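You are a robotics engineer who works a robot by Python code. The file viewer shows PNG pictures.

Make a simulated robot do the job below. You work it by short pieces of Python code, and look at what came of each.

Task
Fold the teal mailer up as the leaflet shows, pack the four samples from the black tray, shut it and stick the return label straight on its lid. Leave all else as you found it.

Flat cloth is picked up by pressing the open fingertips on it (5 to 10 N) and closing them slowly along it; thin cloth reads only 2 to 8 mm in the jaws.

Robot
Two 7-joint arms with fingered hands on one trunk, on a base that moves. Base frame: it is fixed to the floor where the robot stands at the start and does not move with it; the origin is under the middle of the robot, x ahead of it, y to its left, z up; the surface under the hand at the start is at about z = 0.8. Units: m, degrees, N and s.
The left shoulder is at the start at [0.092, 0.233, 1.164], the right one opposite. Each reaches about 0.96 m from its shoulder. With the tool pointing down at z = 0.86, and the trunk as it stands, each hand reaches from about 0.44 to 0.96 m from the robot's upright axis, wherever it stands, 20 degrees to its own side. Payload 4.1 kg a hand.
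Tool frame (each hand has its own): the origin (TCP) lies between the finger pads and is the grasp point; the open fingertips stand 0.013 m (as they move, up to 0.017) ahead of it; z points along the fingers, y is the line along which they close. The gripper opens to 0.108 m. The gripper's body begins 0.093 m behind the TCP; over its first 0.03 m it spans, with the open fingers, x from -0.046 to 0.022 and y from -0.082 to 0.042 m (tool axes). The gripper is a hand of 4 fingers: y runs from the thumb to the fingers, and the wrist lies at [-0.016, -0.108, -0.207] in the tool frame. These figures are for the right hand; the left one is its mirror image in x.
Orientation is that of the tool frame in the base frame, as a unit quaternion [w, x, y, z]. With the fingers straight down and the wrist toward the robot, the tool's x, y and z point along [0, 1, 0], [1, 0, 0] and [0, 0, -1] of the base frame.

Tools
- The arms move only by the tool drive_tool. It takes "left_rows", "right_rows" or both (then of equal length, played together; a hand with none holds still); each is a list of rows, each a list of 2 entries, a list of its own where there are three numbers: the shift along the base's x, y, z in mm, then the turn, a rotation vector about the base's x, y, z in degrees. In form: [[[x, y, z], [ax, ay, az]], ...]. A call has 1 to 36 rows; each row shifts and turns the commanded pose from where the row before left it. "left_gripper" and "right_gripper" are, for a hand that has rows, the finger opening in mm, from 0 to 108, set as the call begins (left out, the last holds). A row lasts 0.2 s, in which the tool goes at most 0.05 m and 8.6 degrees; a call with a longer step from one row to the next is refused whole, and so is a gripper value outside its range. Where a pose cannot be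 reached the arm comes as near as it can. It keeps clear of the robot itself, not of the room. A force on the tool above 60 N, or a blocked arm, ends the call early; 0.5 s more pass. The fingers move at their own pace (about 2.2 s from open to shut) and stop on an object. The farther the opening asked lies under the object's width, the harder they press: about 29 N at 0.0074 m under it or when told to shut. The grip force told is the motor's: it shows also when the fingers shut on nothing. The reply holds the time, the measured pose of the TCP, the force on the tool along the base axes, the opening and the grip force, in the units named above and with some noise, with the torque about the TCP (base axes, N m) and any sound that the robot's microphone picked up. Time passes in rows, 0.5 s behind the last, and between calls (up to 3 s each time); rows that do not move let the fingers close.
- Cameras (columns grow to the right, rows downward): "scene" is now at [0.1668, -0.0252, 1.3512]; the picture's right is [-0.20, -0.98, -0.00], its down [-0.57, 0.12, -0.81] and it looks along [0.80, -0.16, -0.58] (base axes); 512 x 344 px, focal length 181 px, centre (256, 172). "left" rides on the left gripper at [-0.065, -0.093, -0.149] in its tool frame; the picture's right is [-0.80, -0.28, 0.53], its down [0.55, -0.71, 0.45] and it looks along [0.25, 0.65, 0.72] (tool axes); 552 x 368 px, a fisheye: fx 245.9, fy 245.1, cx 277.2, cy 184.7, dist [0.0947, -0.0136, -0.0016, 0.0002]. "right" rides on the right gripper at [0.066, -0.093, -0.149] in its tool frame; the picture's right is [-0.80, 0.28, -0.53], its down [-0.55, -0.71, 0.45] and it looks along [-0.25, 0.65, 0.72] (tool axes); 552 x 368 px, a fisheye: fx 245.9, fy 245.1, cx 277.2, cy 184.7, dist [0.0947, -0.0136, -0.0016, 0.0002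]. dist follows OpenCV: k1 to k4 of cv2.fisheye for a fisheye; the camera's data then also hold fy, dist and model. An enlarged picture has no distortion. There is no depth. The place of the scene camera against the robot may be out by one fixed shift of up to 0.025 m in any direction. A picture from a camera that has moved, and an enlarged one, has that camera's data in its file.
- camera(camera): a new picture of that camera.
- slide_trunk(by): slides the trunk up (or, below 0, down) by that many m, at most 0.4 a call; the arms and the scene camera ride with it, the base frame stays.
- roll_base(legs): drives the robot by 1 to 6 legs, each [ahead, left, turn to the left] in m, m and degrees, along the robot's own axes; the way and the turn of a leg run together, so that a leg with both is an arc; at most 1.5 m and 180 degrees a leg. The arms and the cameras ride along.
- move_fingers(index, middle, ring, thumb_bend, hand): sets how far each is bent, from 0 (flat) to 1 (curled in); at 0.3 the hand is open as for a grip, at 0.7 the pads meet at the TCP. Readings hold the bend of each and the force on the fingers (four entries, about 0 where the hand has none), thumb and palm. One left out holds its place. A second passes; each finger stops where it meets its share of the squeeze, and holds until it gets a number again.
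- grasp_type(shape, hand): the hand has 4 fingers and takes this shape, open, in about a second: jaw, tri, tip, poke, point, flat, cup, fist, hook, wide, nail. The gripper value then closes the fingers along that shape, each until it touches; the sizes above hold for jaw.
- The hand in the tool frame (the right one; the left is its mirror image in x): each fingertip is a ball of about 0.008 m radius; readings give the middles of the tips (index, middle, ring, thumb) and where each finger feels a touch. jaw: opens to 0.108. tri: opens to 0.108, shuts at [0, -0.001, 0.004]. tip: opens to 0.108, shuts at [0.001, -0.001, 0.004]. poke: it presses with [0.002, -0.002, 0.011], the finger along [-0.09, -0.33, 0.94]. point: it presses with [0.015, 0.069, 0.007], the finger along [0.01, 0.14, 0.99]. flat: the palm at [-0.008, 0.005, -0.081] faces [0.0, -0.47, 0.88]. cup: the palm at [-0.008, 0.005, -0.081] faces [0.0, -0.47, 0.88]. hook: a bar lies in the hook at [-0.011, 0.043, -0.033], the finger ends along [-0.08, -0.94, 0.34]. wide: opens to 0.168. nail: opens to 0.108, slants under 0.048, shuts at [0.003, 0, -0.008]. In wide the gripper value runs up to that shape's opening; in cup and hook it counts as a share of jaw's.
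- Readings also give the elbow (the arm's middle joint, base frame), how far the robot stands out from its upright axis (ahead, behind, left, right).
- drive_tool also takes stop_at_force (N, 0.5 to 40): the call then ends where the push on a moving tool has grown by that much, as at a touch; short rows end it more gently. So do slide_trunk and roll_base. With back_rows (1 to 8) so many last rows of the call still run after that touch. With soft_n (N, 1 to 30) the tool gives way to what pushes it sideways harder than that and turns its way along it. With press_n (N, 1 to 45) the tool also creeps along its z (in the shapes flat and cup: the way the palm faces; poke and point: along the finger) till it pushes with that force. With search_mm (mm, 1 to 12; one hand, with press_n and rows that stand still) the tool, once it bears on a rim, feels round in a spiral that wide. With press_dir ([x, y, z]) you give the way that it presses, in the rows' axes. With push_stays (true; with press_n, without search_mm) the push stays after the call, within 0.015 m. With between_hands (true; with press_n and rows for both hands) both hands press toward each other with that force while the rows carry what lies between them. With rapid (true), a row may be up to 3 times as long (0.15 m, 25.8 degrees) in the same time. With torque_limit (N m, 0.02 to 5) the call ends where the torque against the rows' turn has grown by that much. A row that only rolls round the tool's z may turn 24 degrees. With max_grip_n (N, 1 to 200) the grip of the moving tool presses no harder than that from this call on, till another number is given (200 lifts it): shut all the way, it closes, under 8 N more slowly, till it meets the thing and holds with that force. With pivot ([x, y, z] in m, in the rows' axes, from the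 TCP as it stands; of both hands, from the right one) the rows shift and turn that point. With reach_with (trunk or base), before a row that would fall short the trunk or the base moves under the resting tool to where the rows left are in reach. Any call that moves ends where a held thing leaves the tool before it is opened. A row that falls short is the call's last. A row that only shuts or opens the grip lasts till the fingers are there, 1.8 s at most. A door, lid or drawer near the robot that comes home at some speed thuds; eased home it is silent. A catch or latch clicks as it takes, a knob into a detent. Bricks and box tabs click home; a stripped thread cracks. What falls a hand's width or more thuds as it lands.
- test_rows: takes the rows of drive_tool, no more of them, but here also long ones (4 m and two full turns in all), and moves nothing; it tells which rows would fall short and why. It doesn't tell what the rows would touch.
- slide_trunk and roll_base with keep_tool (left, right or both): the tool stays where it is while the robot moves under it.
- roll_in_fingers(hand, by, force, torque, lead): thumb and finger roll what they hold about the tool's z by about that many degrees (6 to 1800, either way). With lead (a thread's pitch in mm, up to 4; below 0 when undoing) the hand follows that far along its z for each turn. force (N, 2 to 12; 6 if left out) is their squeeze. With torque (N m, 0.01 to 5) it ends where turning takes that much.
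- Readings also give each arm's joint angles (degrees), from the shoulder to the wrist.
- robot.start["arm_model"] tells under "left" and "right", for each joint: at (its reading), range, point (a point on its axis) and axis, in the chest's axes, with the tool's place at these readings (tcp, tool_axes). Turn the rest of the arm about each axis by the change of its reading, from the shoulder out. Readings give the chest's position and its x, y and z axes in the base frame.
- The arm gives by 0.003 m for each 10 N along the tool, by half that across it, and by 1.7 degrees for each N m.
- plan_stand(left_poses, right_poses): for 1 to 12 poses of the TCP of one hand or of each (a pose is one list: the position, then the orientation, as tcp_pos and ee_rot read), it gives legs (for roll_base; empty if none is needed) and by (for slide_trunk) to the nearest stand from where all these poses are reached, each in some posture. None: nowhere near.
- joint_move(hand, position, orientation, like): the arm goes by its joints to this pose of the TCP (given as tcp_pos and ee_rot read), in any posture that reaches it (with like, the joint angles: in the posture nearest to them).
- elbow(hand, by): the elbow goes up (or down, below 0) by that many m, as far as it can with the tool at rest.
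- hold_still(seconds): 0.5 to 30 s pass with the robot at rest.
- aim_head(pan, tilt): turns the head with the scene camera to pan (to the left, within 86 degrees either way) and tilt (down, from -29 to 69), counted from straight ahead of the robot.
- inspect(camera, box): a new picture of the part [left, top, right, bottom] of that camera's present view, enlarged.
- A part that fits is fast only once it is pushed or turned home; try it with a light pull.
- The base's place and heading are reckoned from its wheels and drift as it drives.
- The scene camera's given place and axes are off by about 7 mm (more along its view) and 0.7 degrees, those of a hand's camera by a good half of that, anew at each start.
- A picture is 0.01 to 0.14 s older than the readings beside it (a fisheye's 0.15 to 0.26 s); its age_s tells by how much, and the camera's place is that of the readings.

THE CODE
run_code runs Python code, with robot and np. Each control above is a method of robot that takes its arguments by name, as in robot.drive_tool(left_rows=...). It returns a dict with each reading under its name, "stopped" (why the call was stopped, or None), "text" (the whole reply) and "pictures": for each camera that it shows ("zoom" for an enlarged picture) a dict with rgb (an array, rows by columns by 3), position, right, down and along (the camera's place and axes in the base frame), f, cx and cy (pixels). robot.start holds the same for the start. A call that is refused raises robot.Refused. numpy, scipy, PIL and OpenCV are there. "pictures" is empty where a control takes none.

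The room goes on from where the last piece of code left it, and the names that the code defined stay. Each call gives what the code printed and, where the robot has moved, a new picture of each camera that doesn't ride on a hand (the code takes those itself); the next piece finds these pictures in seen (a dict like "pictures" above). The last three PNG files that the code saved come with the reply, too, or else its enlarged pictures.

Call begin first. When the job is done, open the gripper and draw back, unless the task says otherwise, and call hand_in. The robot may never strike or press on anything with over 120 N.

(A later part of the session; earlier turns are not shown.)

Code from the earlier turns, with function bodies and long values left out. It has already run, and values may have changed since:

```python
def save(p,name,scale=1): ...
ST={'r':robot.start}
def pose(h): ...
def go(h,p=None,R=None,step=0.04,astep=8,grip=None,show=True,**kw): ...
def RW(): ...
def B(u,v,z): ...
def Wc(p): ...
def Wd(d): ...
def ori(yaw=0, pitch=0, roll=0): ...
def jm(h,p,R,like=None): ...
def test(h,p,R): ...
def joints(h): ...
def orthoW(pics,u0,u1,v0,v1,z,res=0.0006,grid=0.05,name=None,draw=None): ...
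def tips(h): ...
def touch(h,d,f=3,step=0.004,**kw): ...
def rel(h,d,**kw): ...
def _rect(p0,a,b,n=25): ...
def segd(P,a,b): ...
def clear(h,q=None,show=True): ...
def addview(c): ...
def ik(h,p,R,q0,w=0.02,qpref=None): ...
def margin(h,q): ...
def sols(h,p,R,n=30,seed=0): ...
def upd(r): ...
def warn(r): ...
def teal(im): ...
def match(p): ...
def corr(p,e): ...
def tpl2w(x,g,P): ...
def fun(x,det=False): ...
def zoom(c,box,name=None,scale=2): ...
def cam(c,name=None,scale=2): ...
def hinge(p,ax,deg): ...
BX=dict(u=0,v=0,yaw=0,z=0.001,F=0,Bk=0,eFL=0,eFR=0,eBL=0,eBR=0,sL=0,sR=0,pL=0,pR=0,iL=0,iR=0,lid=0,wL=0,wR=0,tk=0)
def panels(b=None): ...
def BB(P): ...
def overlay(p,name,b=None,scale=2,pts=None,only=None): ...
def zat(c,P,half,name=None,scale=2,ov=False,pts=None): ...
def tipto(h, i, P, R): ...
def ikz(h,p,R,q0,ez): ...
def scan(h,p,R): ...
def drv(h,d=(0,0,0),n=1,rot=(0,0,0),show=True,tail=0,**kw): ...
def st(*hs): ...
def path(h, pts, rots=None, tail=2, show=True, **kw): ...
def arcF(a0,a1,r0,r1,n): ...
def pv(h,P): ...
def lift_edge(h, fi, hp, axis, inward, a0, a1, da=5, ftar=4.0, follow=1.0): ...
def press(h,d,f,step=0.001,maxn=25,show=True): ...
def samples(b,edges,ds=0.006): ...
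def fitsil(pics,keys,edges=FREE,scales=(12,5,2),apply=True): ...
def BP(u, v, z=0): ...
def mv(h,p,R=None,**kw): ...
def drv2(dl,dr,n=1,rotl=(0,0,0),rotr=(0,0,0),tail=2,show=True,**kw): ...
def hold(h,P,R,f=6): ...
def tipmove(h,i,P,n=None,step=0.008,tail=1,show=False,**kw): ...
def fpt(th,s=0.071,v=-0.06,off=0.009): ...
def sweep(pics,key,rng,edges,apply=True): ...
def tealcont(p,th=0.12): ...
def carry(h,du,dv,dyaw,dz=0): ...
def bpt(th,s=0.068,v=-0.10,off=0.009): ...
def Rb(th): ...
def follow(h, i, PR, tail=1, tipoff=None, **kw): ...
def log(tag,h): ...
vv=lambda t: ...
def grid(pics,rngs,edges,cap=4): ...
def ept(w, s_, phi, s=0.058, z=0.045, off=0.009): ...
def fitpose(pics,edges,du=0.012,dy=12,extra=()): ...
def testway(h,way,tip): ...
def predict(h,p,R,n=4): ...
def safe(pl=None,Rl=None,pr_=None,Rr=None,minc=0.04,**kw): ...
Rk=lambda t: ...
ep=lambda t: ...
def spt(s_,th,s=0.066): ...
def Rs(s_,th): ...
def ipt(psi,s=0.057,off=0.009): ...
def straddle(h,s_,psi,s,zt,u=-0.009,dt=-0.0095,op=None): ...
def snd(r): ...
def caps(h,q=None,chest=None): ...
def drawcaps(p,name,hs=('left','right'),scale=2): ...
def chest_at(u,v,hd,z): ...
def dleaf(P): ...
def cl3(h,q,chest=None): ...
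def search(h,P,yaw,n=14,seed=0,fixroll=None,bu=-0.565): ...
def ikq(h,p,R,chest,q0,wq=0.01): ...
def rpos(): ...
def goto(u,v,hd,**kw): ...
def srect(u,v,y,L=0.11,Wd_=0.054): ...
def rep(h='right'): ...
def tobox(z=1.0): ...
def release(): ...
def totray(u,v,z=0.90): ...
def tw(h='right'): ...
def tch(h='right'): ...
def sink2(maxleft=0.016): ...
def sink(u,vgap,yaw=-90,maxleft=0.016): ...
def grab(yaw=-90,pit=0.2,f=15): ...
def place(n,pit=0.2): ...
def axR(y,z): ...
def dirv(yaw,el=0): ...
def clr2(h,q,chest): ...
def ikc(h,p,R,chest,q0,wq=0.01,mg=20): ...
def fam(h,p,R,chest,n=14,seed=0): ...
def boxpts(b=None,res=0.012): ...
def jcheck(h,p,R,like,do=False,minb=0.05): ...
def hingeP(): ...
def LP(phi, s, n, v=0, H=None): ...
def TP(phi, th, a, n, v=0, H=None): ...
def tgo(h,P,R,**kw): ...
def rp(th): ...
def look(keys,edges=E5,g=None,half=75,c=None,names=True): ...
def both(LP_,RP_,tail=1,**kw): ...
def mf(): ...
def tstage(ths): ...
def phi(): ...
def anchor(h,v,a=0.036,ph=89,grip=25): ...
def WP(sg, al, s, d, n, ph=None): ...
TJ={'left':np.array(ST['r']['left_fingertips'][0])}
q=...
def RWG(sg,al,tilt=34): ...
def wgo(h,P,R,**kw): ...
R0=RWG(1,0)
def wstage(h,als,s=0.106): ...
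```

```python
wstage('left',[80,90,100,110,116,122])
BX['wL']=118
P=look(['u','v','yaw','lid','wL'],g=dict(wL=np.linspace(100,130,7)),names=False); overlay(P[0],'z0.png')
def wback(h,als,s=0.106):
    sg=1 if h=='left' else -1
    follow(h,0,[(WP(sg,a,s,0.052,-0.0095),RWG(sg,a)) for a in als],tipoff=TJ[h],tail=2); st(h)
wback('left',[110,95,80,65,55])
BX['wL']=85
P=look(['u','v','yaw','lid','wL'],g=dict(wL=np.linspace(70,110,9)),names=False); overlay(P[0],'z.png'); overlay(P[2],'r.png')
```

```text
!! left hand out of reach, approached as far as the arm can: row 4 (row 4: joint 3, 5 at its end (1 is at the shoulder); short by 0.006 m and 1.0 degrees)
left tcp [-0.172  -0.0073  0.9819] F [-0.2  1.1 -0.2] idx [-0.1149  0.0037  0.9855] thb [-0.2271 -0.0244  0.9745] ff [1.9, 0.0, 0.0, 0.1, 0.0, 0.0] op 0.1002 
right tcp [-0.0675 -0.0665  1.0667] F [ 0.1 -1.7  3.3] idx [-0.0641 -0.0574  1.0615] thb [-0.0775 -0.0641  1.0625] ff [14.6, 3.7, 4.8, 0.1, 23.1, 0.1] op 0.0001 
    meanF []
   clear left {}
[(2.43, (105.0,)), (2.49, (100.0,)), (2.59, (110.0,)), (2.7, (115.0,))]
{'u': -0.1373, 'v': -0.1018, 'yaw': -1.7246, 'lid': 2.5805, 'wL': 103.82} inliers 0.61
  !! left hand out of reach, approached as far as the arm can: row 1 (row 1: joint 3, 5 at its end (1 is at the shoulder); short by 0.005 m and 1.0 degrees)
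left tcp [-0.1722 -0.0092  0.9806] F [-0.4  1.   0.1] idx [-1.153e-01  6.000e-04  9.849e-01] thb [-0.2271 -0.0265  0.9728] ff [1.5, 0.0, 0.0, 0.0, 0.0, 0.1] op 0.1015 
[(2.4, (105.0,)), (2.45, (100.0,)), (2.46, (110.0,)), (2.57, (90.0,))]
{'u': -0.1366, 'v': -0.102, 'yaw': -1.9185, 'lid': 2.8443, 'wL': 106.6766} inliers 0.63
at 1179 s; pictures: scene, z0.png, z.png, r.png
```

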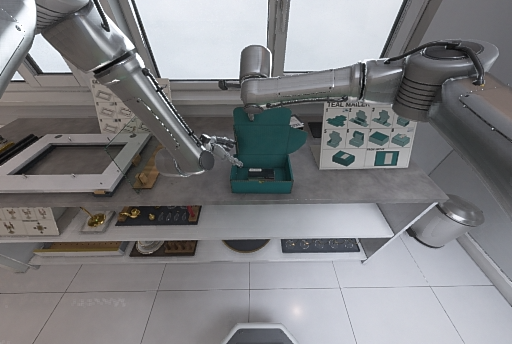

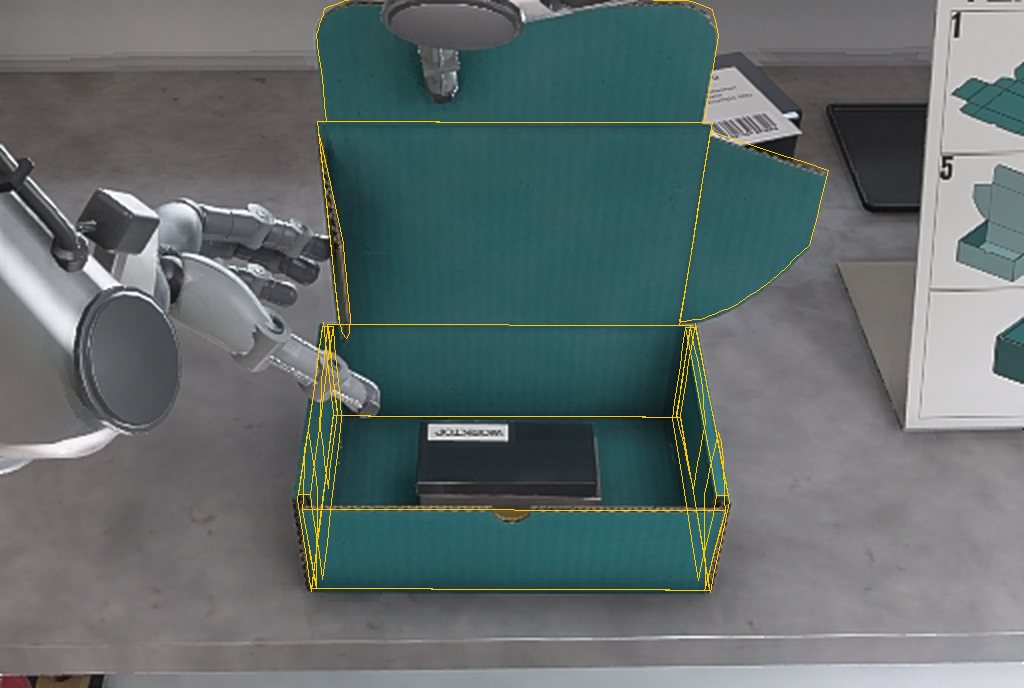

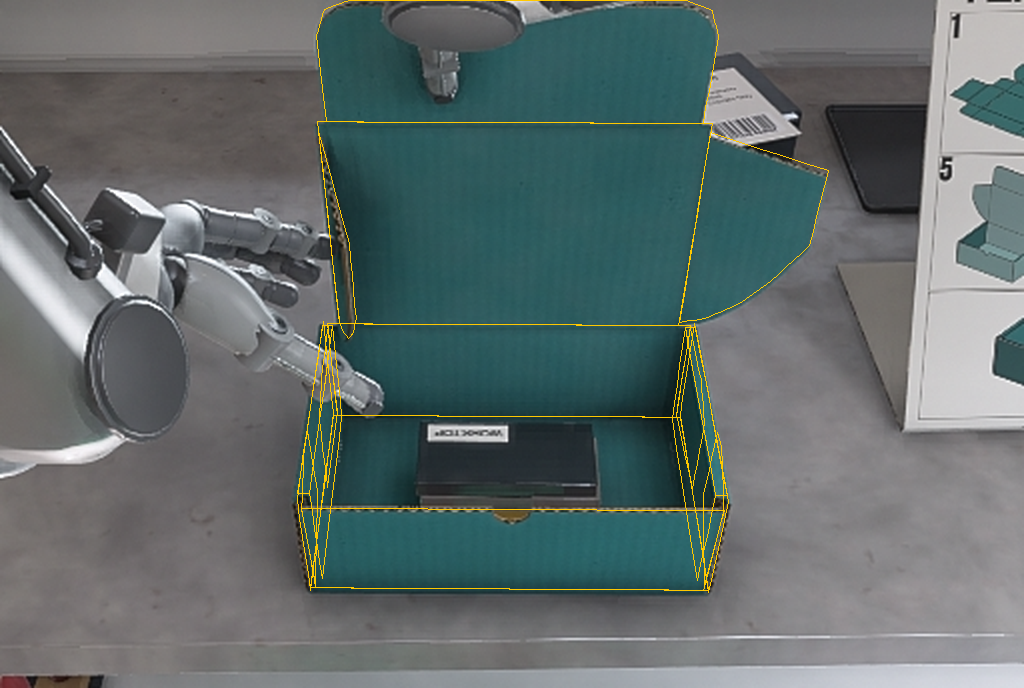

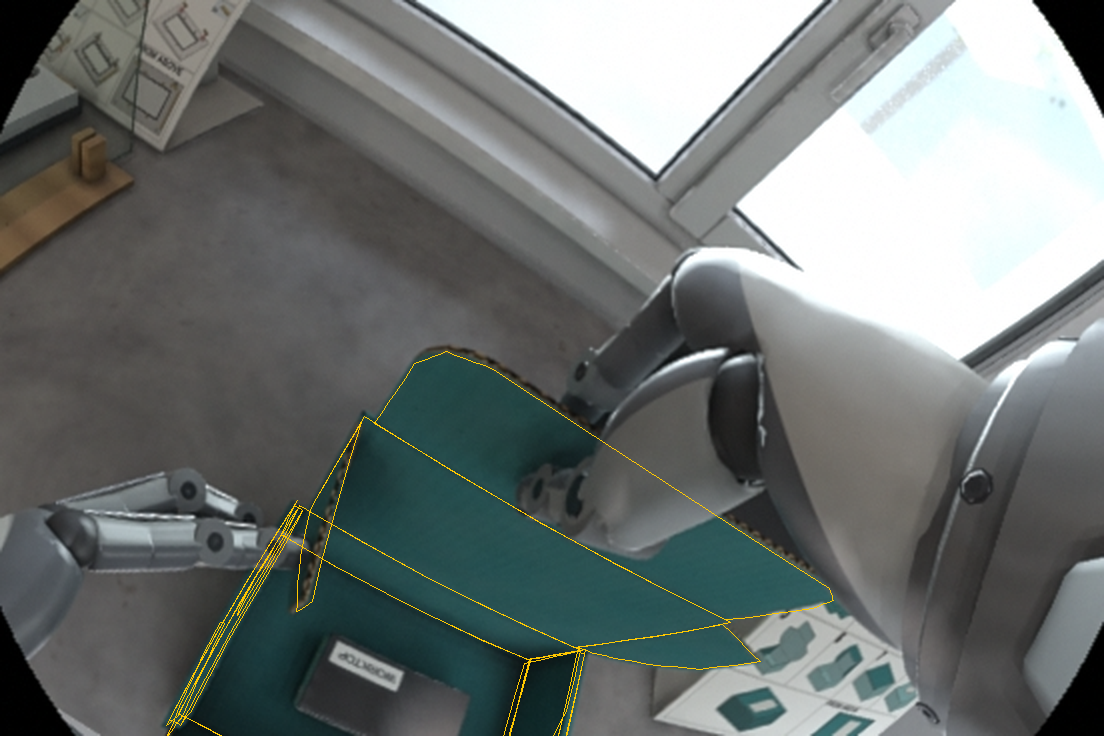

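```python
joints('left')
wback('left',[95,80,65,55]); joints('left')
BX['wL']=70
P=look(['u','v','yaw','lid','wL'],g=dict(wL=np.linspace(55,100,10)),names=False); overlay(P[0],'z.png'); overlay(P[2],'r.png')
for al in (70,130):
    R=RWG(1,al); print(al); fam('left',BB(WP(1,al,0.106,0.052,-0.0095))-R.apply(TJ['left']),R,None)
```

```text
left q [116.0, 32.8, -146.6, 117.8, 164.5, 54.1, 48.1] elbow [-0.399  0.182  1.415] wrist [-0.337  0.129  1.086]
left tcp [-0.1539  0.0497  0.9821] F [0.2 0.4 0.2] idx [-0.0953  0.046   0.9877] thb [-0.2114  0.0471  0.9742] ff [0.1, 0.0, 0.1, 0.1, 0.0, 0.0] op 0.1008 
   left q [105.9, 53.9, -138.3, 111.2, 131.7, 32.6, 48.5] elbow [-0.427  0.327  1.376] wrist [-0.276  0.224  1.086]
[(2.21, (70.0,)), (2.35, (65.0,)), (2.41, (75.0,)), (2.46, (90.0,))]
{'u': -0.1375, 'v': -0.1018, 'yaw': -1.7184, 'lid': 2.6744, 'wL': 69.7328} inliers 0.66
70
   left [ 41.  59. -58. 113.  24. -28. 115.] marg 31.0 elbow [-0.53  0.44  1.09] wr [-0.3   0.2   1.08] clr 0.16
   left [  24.   12.   12.   98. -132.   72. -149.] marg 23.0 elbow [-0.57  0.23  0.9 ] wr [-0.3   0.2   1.08] clr 0.107
   left [106. -16. 135. 102. -28. -91. -48.] marg 7.0 elbow [-0.42 -0.06  1.26] wr [-0.3   0.2   1.08] clr 0.16
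   left [  33.   50.  -30.   96. -114.   36. -118.] marg 48.0 elbow [-0.54  0.42  1.04] wr [-0.3   0.2   1.08] clr 0.092
   left [  62.   66.  -72.   99. -126.   15.  -80.] marg 38.0 elbow [-0.49  0.44  1.2 ] wr [-0.3   0.2   1.08] clr 0.108
   left [  76.   66. -106.   99.  -50.  -14. -149.] marg 23.0 elbow [-0.47  0.43  1.25] wr [-0.3   0.2   1.08] clr 0.095
   left [ 23.  27. -16. 115.  40. -60.  67.] marg 29.0 elbow [-0.58  0.31  0.92] wr [-0.3   0.2   1.08] clr 0.16
130
   left [  27.   25.  -15.  109. -156.   63. -100.] marg 8.0 elbow [-0.55  0.29  0.93] wr [-0.34  0.08  1.08] clr 0.212
   left [ 44.  47. -63. 115.   2. -55. 139.] marg 29.0 elbow [-0.5   0.38  1.05] wr [-0.34  0.08  1.08] clr 0.188
   left [  39.   42.  -35.  110. -156.   56.  -74.] marg 8.0 elbow [-0.51  0.37  1.02] wr [-0.34  0.08  1.08] clr 0.17
   left [  95.   50. -130.  112.  -16.  -50. -154.] marg 17.0 elbow [-0.4   0.32  1.31] wr [-0.34  0.08  1.08] clr 0.191
   left [ 23.  16. -27. 115.   5. -66.  91.] marg 29.0 elbow [-0.58  0.23  0.9 ] wr [-0.34  0.08  1.08] clr 0.288
at 1181 s; pictures: scene, z.png, r.png
```

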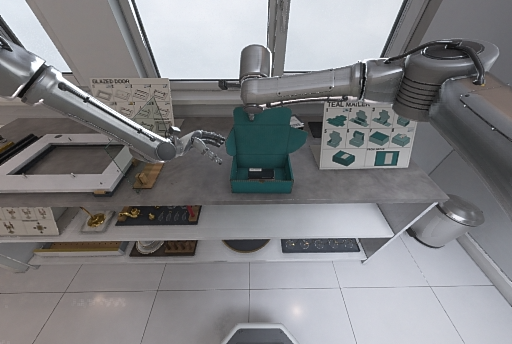

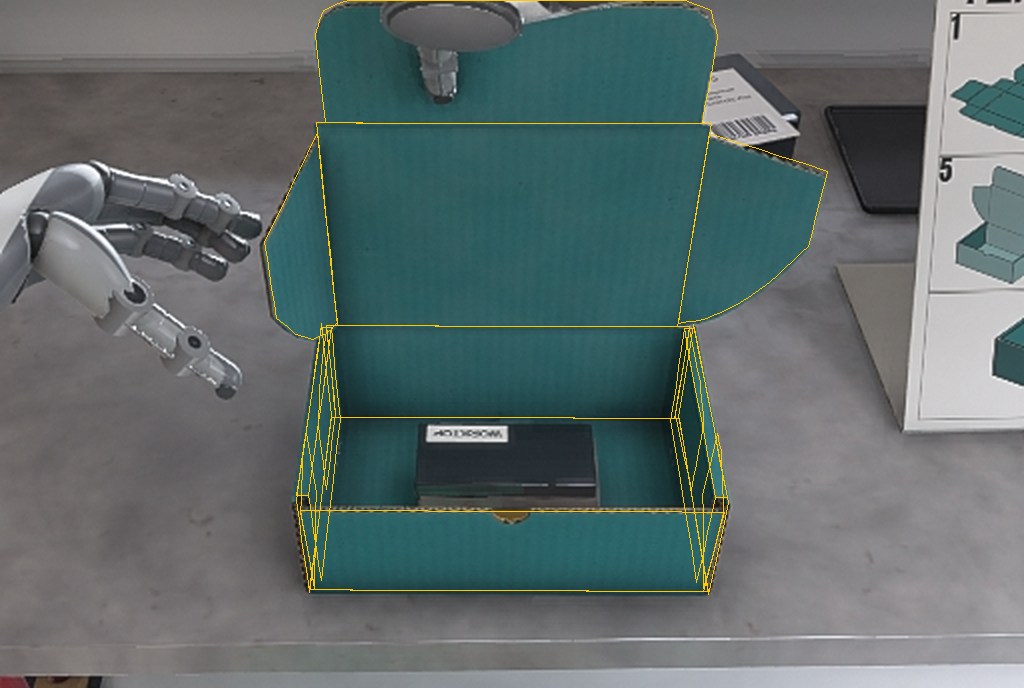

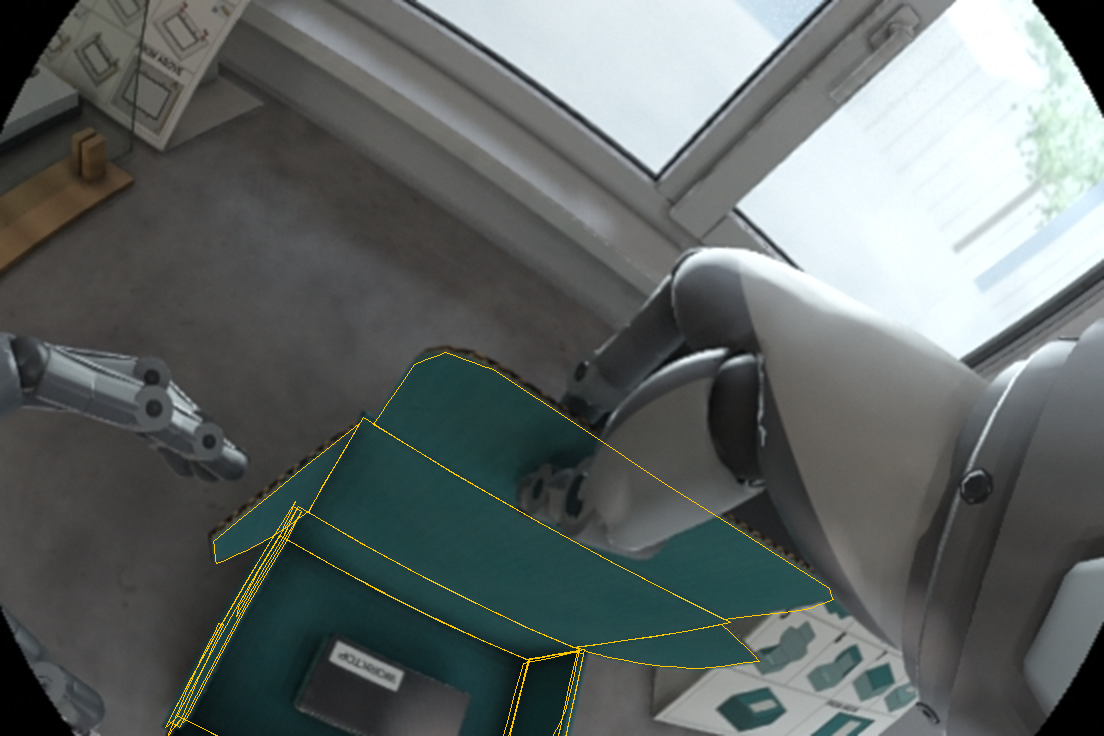

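```python
R=RWG(1,90); Pp=np.array([-0.16,0.10,1.03]); wgo('left',Pp,R); joints('left')
jcheck('left',BB(Pp)-R.apply(TJ['left']),R,[45,68,-62,120,15,-30,120],do=True,minb=0.04)
testway('left',[(WP(1,a,0.106,0.052,-0.0095),RWG(1,a)) for a in (60,90,110,130)],TJ['left'])
```

```text
left tcp [-0.217   0.0941  1.0242] F [-0.1  0.6 -0.1] idx [-0.1586  0.1006  1.0298] thb [-0.2732  0.0816  1.0162] ff [0.0, 0.0, 0.0, 0.0, 0.0, 0.0] op 0.1008 
   min clearance 0.122
   left q [115.3, 64.1, -142.4, 127.1, 151.3, 37.8, 32.2] elbow [-0.484  0.369  1.424] wrist [-0.37   0.245  1.128]
left [ 37.  73. -56. 125.  16. -29. 129.] 0.0 box 0.032 obs 0.162 zmin 1.004
4 left hand would fall short: row 3, 4 (row 3: joint 3, 5 at its end (1 is at the shoulder); short by 0.006 m and 1.0 degrees; another posture of the arm reaches the last pose; with reach_with the robot looks for a place from which the rows are in reach)
at 1183 s; pictures: scene
```

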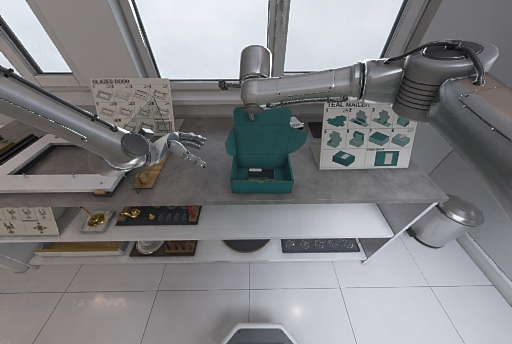

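```python
upd(robot.elbow(hand='left',by=-0.28)); st('left'); joints('left'); clear('left')
testway('left',[(WP(1,a,0.106,0.052,-0.0095),RWG(1,a)) for a in (60,90,110,130)],TJ['left'])
```

```text
!! left hand out of reach, approached as far as the arm can: row 1
left tcp [-0.217   0.0939  1.0245] F [-0.1 -0.  -0.2] idx [-0.1586  0.1004  1.0301] thb [-0.2732  0.0814  1.0165] ff [0.1, 0.1, 0.0, 0.0, 0.0, 0.0] op 0.1008 
   left q [107.1, 72.0, -128.1, 125.4, 162.8, 29.9, 15.0] elbow [-0.506  0.414  1.389] wrist [-0.37   0.245  1.128]
   clear left {'glass': (0.162, 'wrist')}
4 left hand would fall short: row 3, 4 (row 3: joint 3, 5 at its end (1 is at the shoulder); short by 0.006 m and 1.0 degrees; another posture of the arm reaches the last pose; with reach_with the robot looks for a place from which the rows are in reach)
at 1184 s; pictures: scene
```

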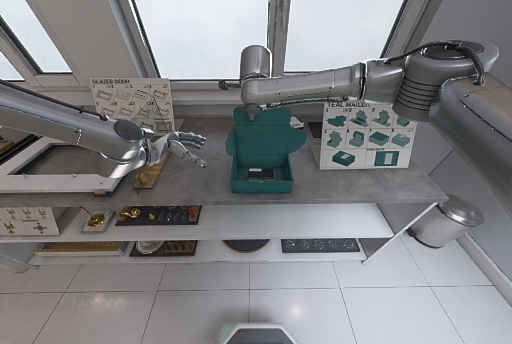

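```python
R=RWG(1,70); Pp=np.array([-0.19,0.14,1.08]); wgo('left',Pp,R); joints('left')
jcheck('left',BB(Pp)-R.apply(TJ['left']),R,[45,75,-62,120,15,-20,120],do=True,minb=0.04)
testway('left',[(WP(1,a,0.106,0.052,-0.0095),RWG(1,a)) for a in (60,90,110,130)],TJ['left'])
```

```text
left tcp [-0.2481  0.1405  1.0747] F [0.3 0.  0.4] idx [-0.1894  0.1418  1.0803] thb [-0.3052  0.1331  1.0667] ff [0.0, 0.1, 0.1, 0.0, 0.0, 0.0] op 0.1008 
   min clearance 0.146
   left q [115.8, 85.0, -132.4, 127.5, 158.7, 14.3, 13.8] elbow [-0.583  0.46   1.407] wrist [-0.386  0.304  1.178]
left [ 42.  88. -61. 128.  24. -15. 128.] 0.0 box 0.085 obs 0.132 zmin 1.063
t 1188.0 stopped: None
  left pos [0.3958, -0.0432, 1.0739] q [0.335, 0.615, 0.633, -0.328] F [0.1, -0.4, 0.3] open 0.1008 grip 0.0
  joints [37.7, 87.4, -57.0, 128.1, 25.6, -15.8, 125.0] elbow W [-0.639  0.521  1.238]
5 every row is in reach
at 1188 s; pictures: scene
```

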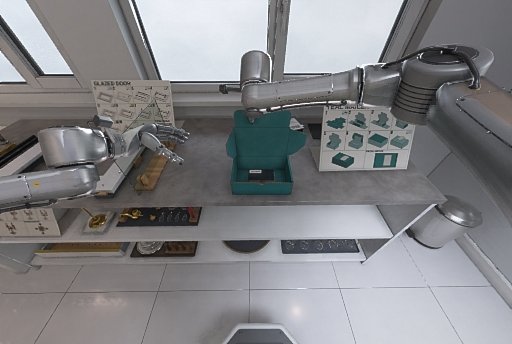

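```python
BX.update(u=-0.138,v=-0.1015,yaw=-1.7,lid=2.5); st('right')
wgo('left',WP(1,60,0.106,0.052,-0.02),RWG(1,65)); joints('left')
wstage('left',[70,85,100,110,120,126,131]); joints('left')
BX['wL']=128
P=look(['u','v','yaw','lid','wL'],g=dict(wL=np.linspace(110,140,7)),names=False); overlay(P[0],'z0.png')
wback('left',[118,105,90,75,65])
BX['wL']=90
P=look(['u','v','yaw','lid','wL'],g=dict(wL=np.linspace(76,110,18)),names=False); overlay(P[0],'z.png'); overlay(P[2],'r.png')
```

```text
right tcp [-0.0686 -0.0655  1.0676] F [-0.2 -0.8  3. ] idx [-0.0649 -0.0576  1.0638] thb [-0.0769 -0.0649  1.0642] ff [14.9, 5.0, 1.7, 0.0, 21.5, 0.1] op 0.0001 
left tcp [-0.1534  0.0516  0.9834] F [-0.4  1.3  1.4] idx [-0.0947  0.0512  0.989 ] thb [-0.2107  0.0457  0.9755] ff [0.0, 0.0, 0.0, 0.0, 0.1, 0.1] op 0.1008 
   min clearance 0.134
   left q [43.8, 62.2, -62.8, 109.1, 24.3, -20.3, 116.7] elbow [-0.534  0.45   1.123] wrist [-0.286  0.22   1.087]
left tcp [-0.1633 -0.0363  0.983 ] F [-1.1  2.4 -0.7] idx [-0.1078 -0.0195  0.9882] thb [-0.2157 -0.0602  0.9752] ff [2.6, 0.0, 0.0, 0.0, 0.0, 0.0] op 0.1017 
right tcp [-0.0684 -0.0657  1.0674] F [ 1.2 -0.8  2.4] idx [-0.0648 -0.0576  1.0632] thb [-0.0767 -0.065   1.064 ] ff [16.0, 4.8, 2.5, 0.1, 22.5, 0.0] op 0.0001 
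    meanF [[-0.4, 2.9, -0.0], [0.1, -0.8, 2.9]]
   clear left {}
   left q [39.0, 43.1, -57.2, 115.2, 2.0, -56.8, 131.9] elbow [-0.512  0.367  1.028] wrist [-0.342  0.081  1.088]
[(2.84, (135.0,)), (2.86, (130.0,)), (2.96, (140.0,)), (2.96, (125.0,))]
{'u': -0.1365, 'v': -0.1018, 'yaw': -1.536, 'lid': 2.8893, 'wL': 133.4518} inliers 0.56
left tcp [-0.1611  0.0388  0.9802] F [-0.2 -0.8 -0.2] idx [-0.1026  0.0385  0.9841] thb [-0.2184  0.0329  0.9721] ff [0.1, 0.1, 0.1, 0.0, 0.1, 0.0] op 0.101 
[(2.27, (90.0,)), (2.29, (88.0,)), (2.32, (86.0,)), (2.37, (92.0,))]
{'u': -0.1354, 'v': -0.101, 'yaw': -1.8707, 'lid': 3.2301, 'wL': 90.0866} inliers 0.63
at 1196 s; pictures: scene, z0.png, z.png, r.png
```

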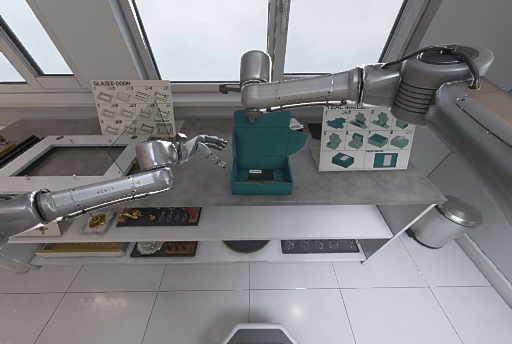

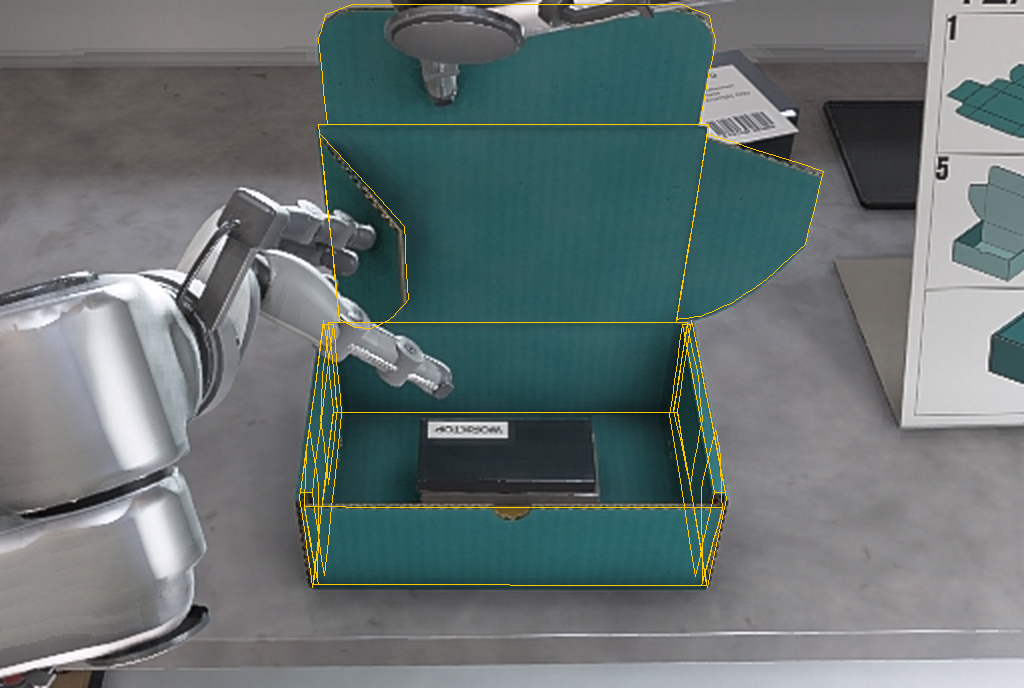

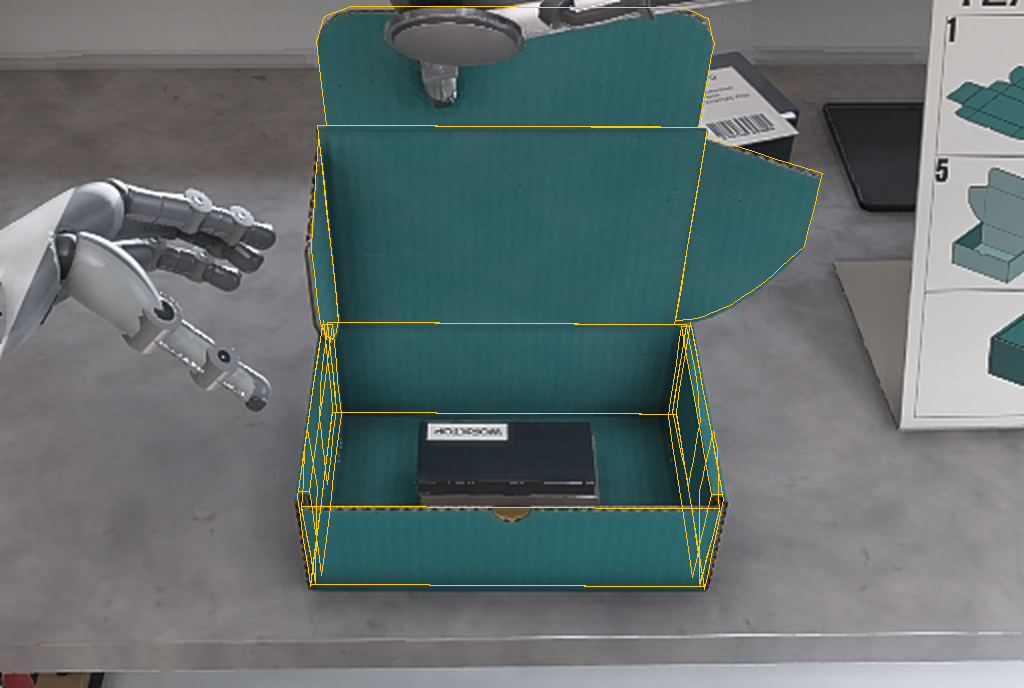

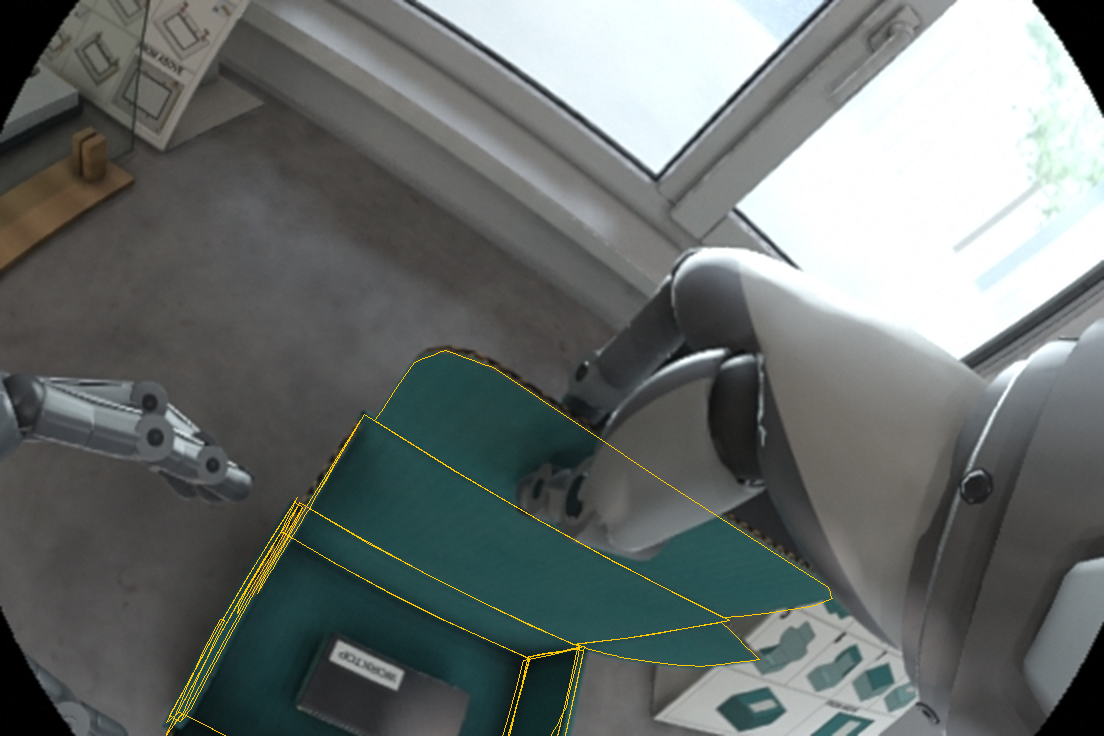

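```python
BX.update(u=-0.138,v=-0.1015,yaw=-1.7,lid=2.5)
wstage('left',[80,95,110,122,130,135,139]); joints('left')
upd(robot.hold_still(seconds=1.5))
wback('left',[125,110,95,80,68])
BX['wL']=95
P=look(['u','v','yaw','lid','wL'],g=dict(wL=np.linspace(84,110,14)),names=False); overlay(P[0],'z.png'); overlay(P[2],'r.png'); save(P[0],'z0.png')
```

```text
left tcp [-0.1604 -0.0441  0.9817] F [-1.   2.3  0.5] idx [-0.1048 -0.0249  0.9858] thb [-0.2118 -0.0702  0.9737] ff [2.7, 0.0, 0.0, 0.0, 0.0, 0.0] op 0.1012 
right tcp [-0.0684 -0.0658  1.0673] F [ 0.2 -1.   2.5] idx [-0.065  -0.0574  1.0627] thb [-0.0775 -0.0645  1.0635] ff [15.3, 5.2, 2.3, 0.0, 22.0, 0.0] op 0.0001 
    meanF [[-1.4, 2.3, 0.1], [0.2, -0.3, 2.7]]
   clear left {}
   left q [39.0, 40.6, -57.0, 114.3, -0.2, -59.4, 133.0] elbow [-0.508  0.353  1.019] wrist [-0.343  0.066  1.087]
left tcp [-0.1622  0.0354  0.9809] F [-0.3 -0.6 -0.2] idx [-0.1036  0.0349  0.9866] thb [-0.2195  0.0291  0.9728] ff [0.0, 0.0, 0.0, 0.0, 0.1, 0.0] op 0.1012 
[(2.28, (104.0,)), (2.31, (100.0,)), (2.33, (106.0,)), (2.35, (102.0,))]
{'u': -0.1367, 'v': -0.1014, 'yaw': -1.5974, 'lid': 3.0728, 'wL': 104.5002} inliers 0.65
at 1203 s; pictures: scene, z.png, r.png, z0.png
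```

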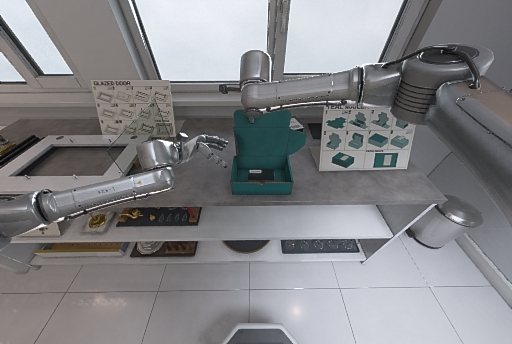

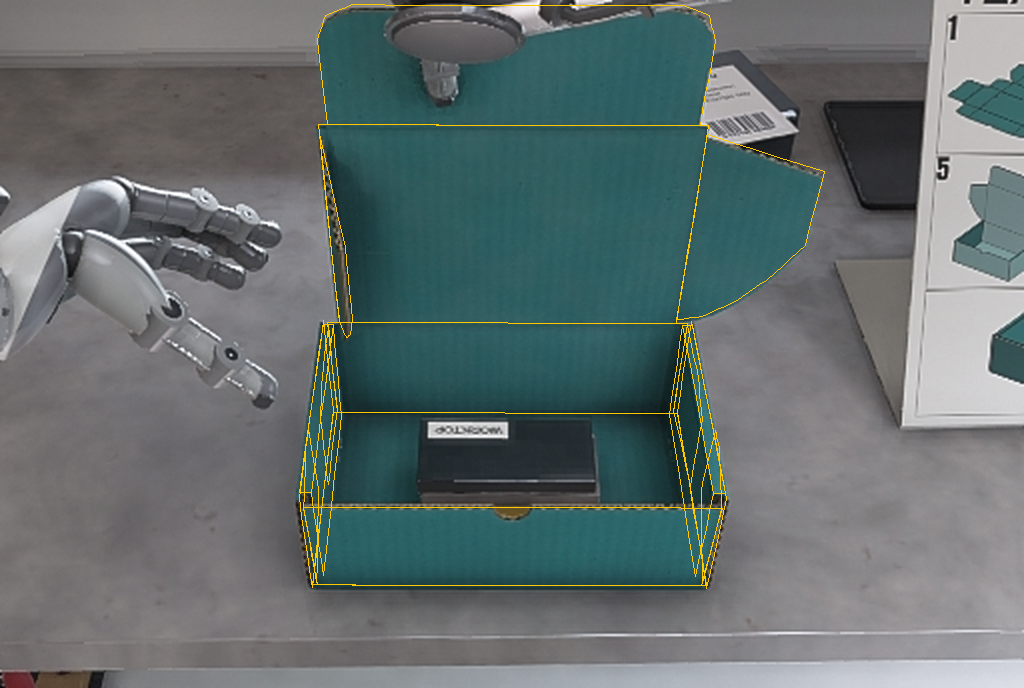

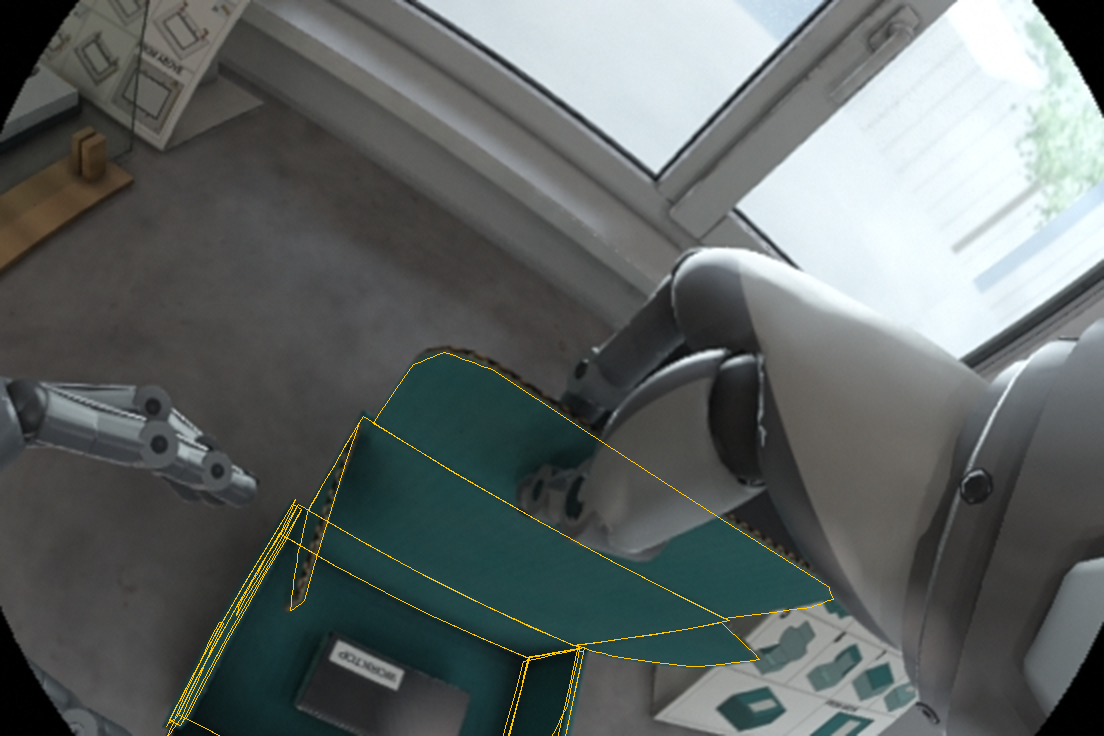

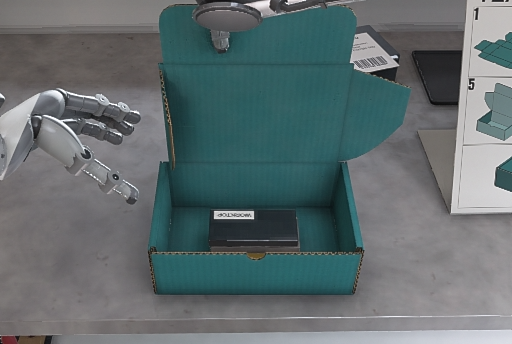

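```python
wgo('left',[-0.17,0.12,1.08],RWG(1,70),show=False)
drv('right',(0,0,0),5,right_gripper=36); drv('right',(0,0,0.085),4)
mv('right',B(-0.12,-0.24,1.17),ori(20,0,-0),show=False)
drv('right',(0,0,0),5,right_gripper=100); TJ['right']=np.array(ST['r']['right_fingertips'][0])
wgo('right',[-0.14,-0.27,1.13],RWG(-1,40)); joints('right')
drv('left',(0,0,0),6,left_gripper=36,show=False)
mv('left',B(-0.2,0.06,1.17),ori(-20,0)); joints('left')
BX.update(lid=6,tk=5)
P=look(['u','v','yaw','lid','tk','wL'],g=dict(lid=np.linspace(0,12,4),tk=np.linspace(0,10,3),wL=[95,100,105]))
testway('right',[(WP(-1,0,0.19,0.047,-0.025),RWG(-1,0))]+[(WP(-1,a,0.106,0.052,-0.0095),RWG(-1,a)) for a in (0,30,60,90,110,135)],TJ['right'])
```

```text
right tcp [-0.0679 -0.0653  1.0639] F [-0.   0.2  0.3] idx [-0.0422 -0.0577  1.0631] thb [-0.0938 -0.0661  1.0588] ff [0.1, 0.0, 0.1, 0.1, 0.0, 0.1] op 0.0367 
right tcp [-0.069  -0.0656  1.1498] F [ 0.3 -0.4 -0.5] idx [-0.0433 -0.058   1.149 ] thb [-0.0949 -0.0664  1.1447] ff [0.0, 0.0, 0.1, 0.0, 0.0, 0.1] op 0.0367 
right tcp [-0.1201 -0.241   1.1702] F [ 0.2 -0.2  0.5] idx [-0.0692 -0.2132  1.1657] thb [-0.1706 -0.267   1.1674] ff [0.0, 0.0, 0.0, 0.0, 0.0, 0.0] op 0.1012 
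right tcp [-0.1985 -0.2735  1.125 ] F [ 0.8  0.1 -0.2] idx [-0.1407 -0.2687  1.1303] thb [-0.2547 -0.2714  1.1169] ff [0.0, 0.0, 0.0, 0.1, 0.1, 0.0] op 0.1012 
   min clearance 0.226
   right q [57.0, 79.6, -60.3, 122.7, 61.5, -22.3, 96.4] elbow [-0.587 -0.662  1.242] wrist [-0.322 -0.445  1.23 ]
left tcp [-0.1998  0.0597  1.1691] F [-0.3 -0.3 -0.2] idx [-0.1793  0.0424  1.1651] thb [-0.223   0.0711  1.1654] ff [0.1, 0.0, 0.0, 0.1, 0.1, 0.1] op 0.0349 
   min clearance 0.148
   left q [98.3, 69.5, -82.6, 121.4, 75.3, -61.9, 61.6] elbow [-0.485  0.403  1.375] wrist [-0.299  0.114  1.378]
[(1.54, (4.0, 5.0, 105.0)), (1.54, (4.0, 10.0, 105.0)), (1.56, (4.0, 5.0, 100.0)), (1.56, (4.0, 10.0, 100.0))]
{'u': -0.1376, 'v': -0.1014, 'yaw': -1.6512, 'lid': 4.0974, 'tk': 6.1439, 'wL': 104.651} inliers 0.77
8 every row is in reach
at 1223 s; pictures: scene, z.png, l.png, r.png
```

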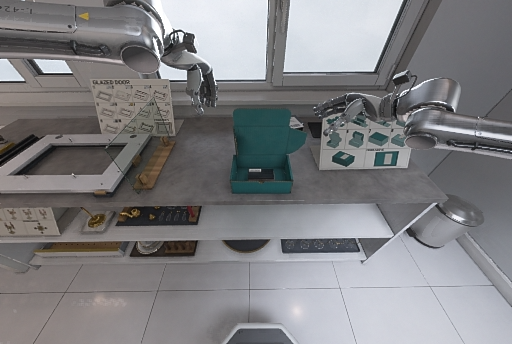

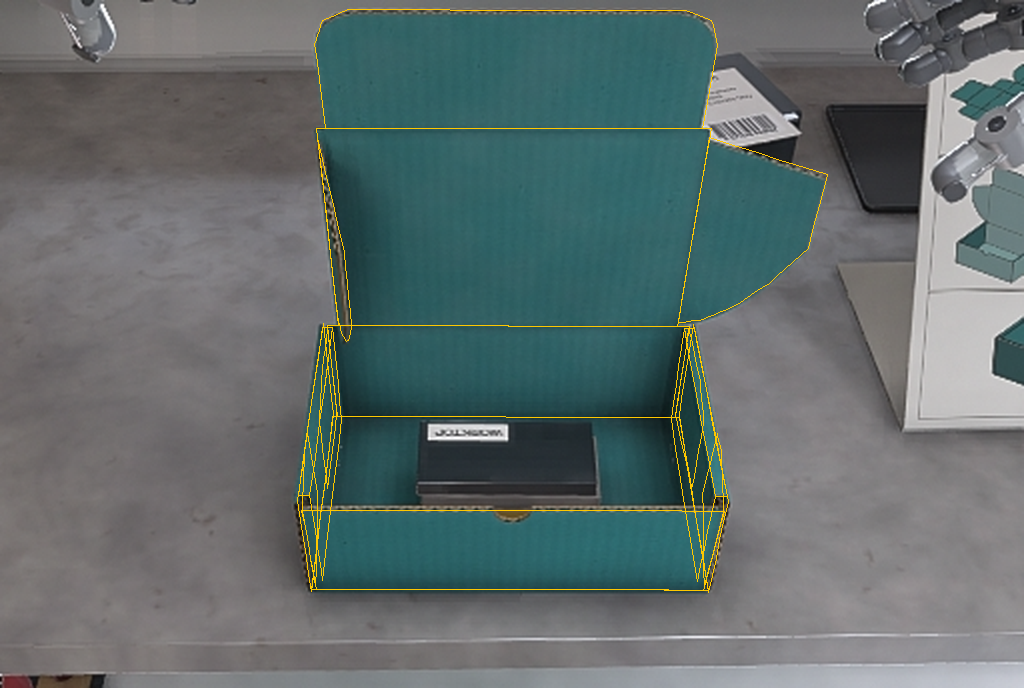

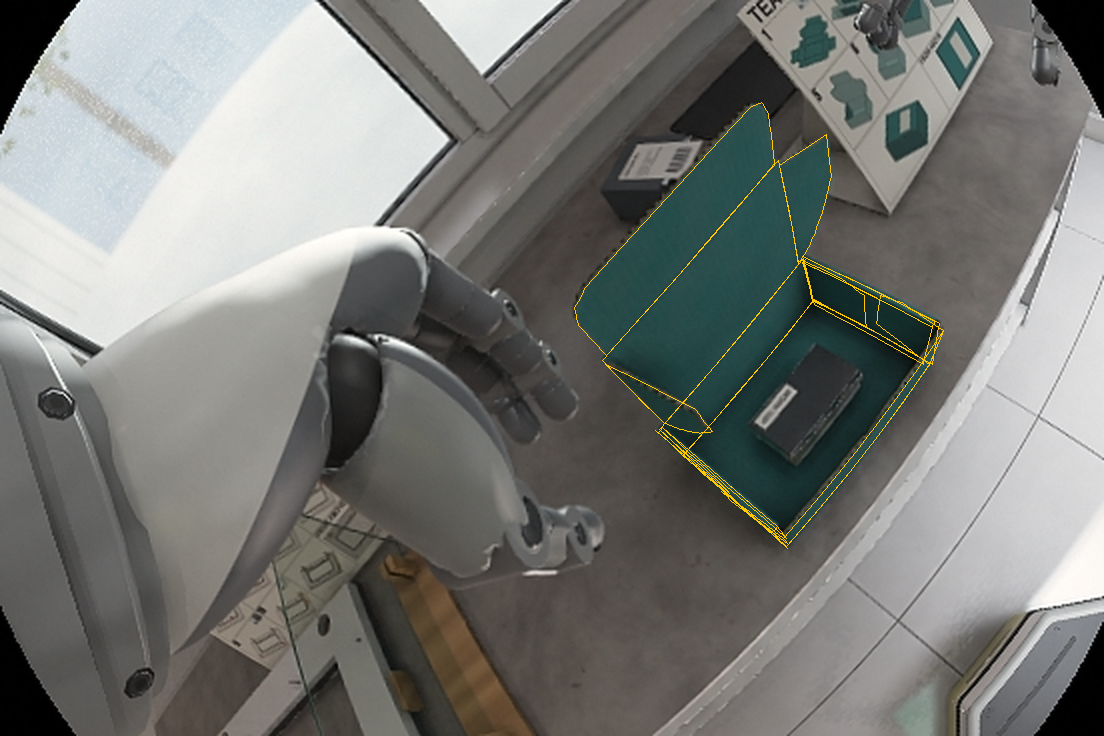

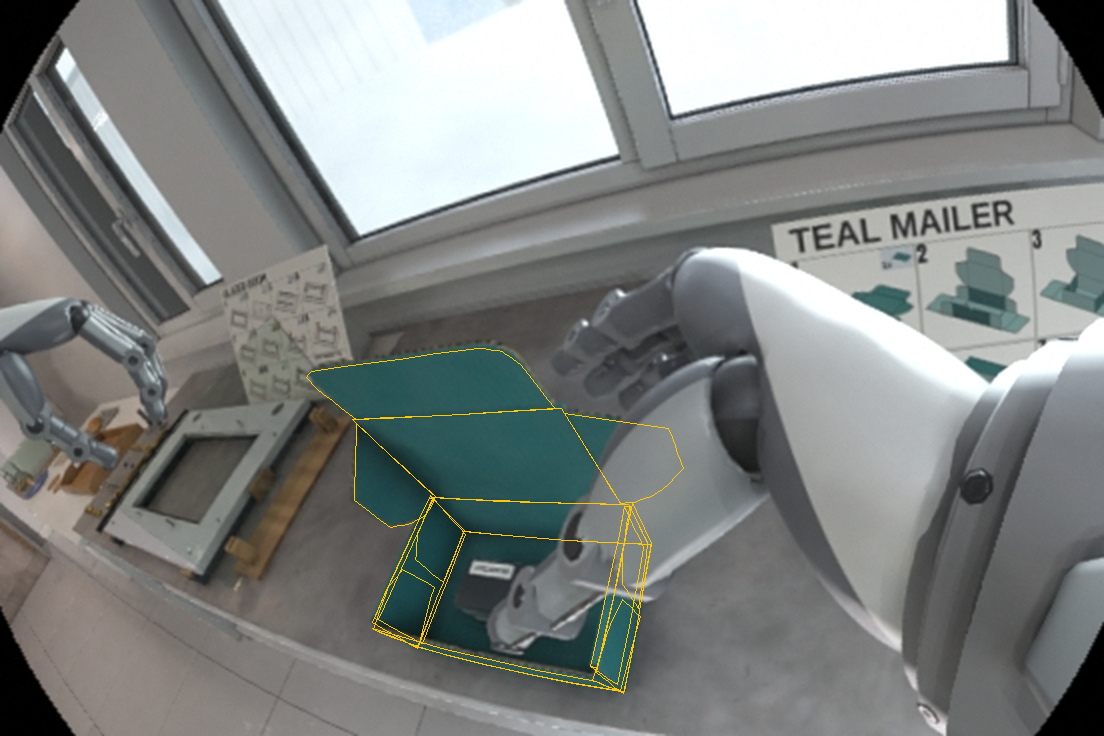

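```python
R0=RWG(-1,0)
wgo('right',WP(-1,0,0.19,0.047,-0.028),R0,show=False)
wgo('right',WP(-1,0,0.108,0.044,-0.028),R0); joints('right'); clear('right')
mv('left',B(-0.12,-0.10,1.17),ori(-5,0),show=False)
anchor('left',-0.035)
drv('left',(0,0,0),5,press_n=3,push_stays=True)
BX['lid']=2.5
wstage('right',[0,10,20,30]); wstage('right',[40,50,60,70]); joints('right')
BX['wR']=66
P=look(['u','v','yaw','lid','wR'],g=dict(wR=np.linspace(50,80,7)))
```

```text
right tcp [-0.1027 -0.2618  0.9865] F [-0.2  0.4 -0.5] idx [-0.045  -0.2569  0.9917] thb [-0.159  -0.2598  0.9786] ff [0.0, 0.0, 0.0, 0.0, 0.0, 0.0] op 0.1012 
   min clearance 0.095
   right q [55.9, 61.7, -68.8, 98.9, 64.0, -13.4, 82.2] elbow [-0.514 -0.607  1.161] wrist [-0.226 -0.433  1.092]
   clear right {'leaflet': (0.095, 'hand')}
left tcp [-0.0811 -0.136   1.0655] F [0.2 0.2 0.4] idx [-0.0764 -0.1412  1.062 ] thb [-0.0901 -0.1365  1.0613] ff [12.1, 6.5, 4.4, 0.0, 22.8, 0.0] op 0.0 
    touch W [[-0.0815, -0.141, 1.0617], [-0.0806, -0.1245, 1.0616], [-0.0809, -0.1087, 1.0658], [-0.0852, -0.1374, 1.0613]]
left tcp [-0.0708 -0.1377  1.0681] F [-0.6  0.8  0. ] idx [-0.0669 -0.1463  1.0646] thb [-0.0801 -0.1382  1.0644] ff [14.6, 5.3, 3.2, 0.0, 23.6, 0.1] op 0.0 
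   left q [96.7, 30.7, -92.7, 88.1, 54.1, -65.9, 90.8] elbow [-0.366  0.184  1.309] wrist [-0.206 -0.116  1.262]
left tcp [-0.0678 -0.1391  1.067 ] F [-0.9 -0.8  4.3] idx [-0.0622 -0.1457  1.0636] thb [-0.077  -0.1396  1.0633] ff [12.5, 7.4, 4.3, 0.0, 24.2, 0.1] op 0.0 
left tcp [-0.0706 -0.1389  1.0664] F [-1.3 -0.2  2.1] idx [-0.0666 -0.1458  1.0631] thb [-0.0798 -0.1394  1.0627] ff [12.6, 6.2, 4.5, 0.1, 24.9, 0.0] op 0.0 
right tcp [-0.1429 -0.2653  0.9827] F [ 2.5 -1.3  1.5] idx [-0.0827 -0.2607  0.9883] thb [-0.1991 -0.2632  0.9746] ff [2.8, 0.0, 0.0, 0.1, 0.0, 0.0] op 0.1019 
    meanF [[-2.2, -0.9, 2.7], [2.5, -0.4, 0.5]]
   clear right {'leaflet': (0.125, 'hand')}
left tcp [-0.0702 -0.139   1.0666] F [-1.  -0.   2.7] idx [-0.0658 -0.1482  1.0634] thb [-0.0795 -0.1395  1.0629] ff [9.2, 6.5, 4.9, 0.0, 21.4, 0.0] op 0.0 
right tcp [-0.1751 -0.2343  0.9811] F [ 0.4 -1.8 -0.2] idx [-0.1184 -0.2381  0.9844] thb [-0.2305 -0.224   0.9734] ff [2.0, 0.0, 0.0, 0.0, 0.1, 0.0] op 0.1012 
    meanF [[-1.4, 0.4, 3.3], [1.4, -2.0, 0.5]]
   clear right {'leaflet': (0.165, 'hand')}
   right q [32.9, 54.9, -46.7, 114.8, 29.1, -33.8, 104.0] elbow [-0.58  -0.608  1.054] wrist [-0.322 -0.387  1.084]
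[(2.6, (70.0,)), (2.72, (65.0,)), (2.77, (75.0,)), (2.87, (60.0,))]
{'u': -0.1409, 'v': -0.1029, 'yaw': -2.43, 'lid': 1.084, 'wR': 71.2697} inliers 0.61
at 1242 s; pictures: scene, z.png, l.png, r.png
```

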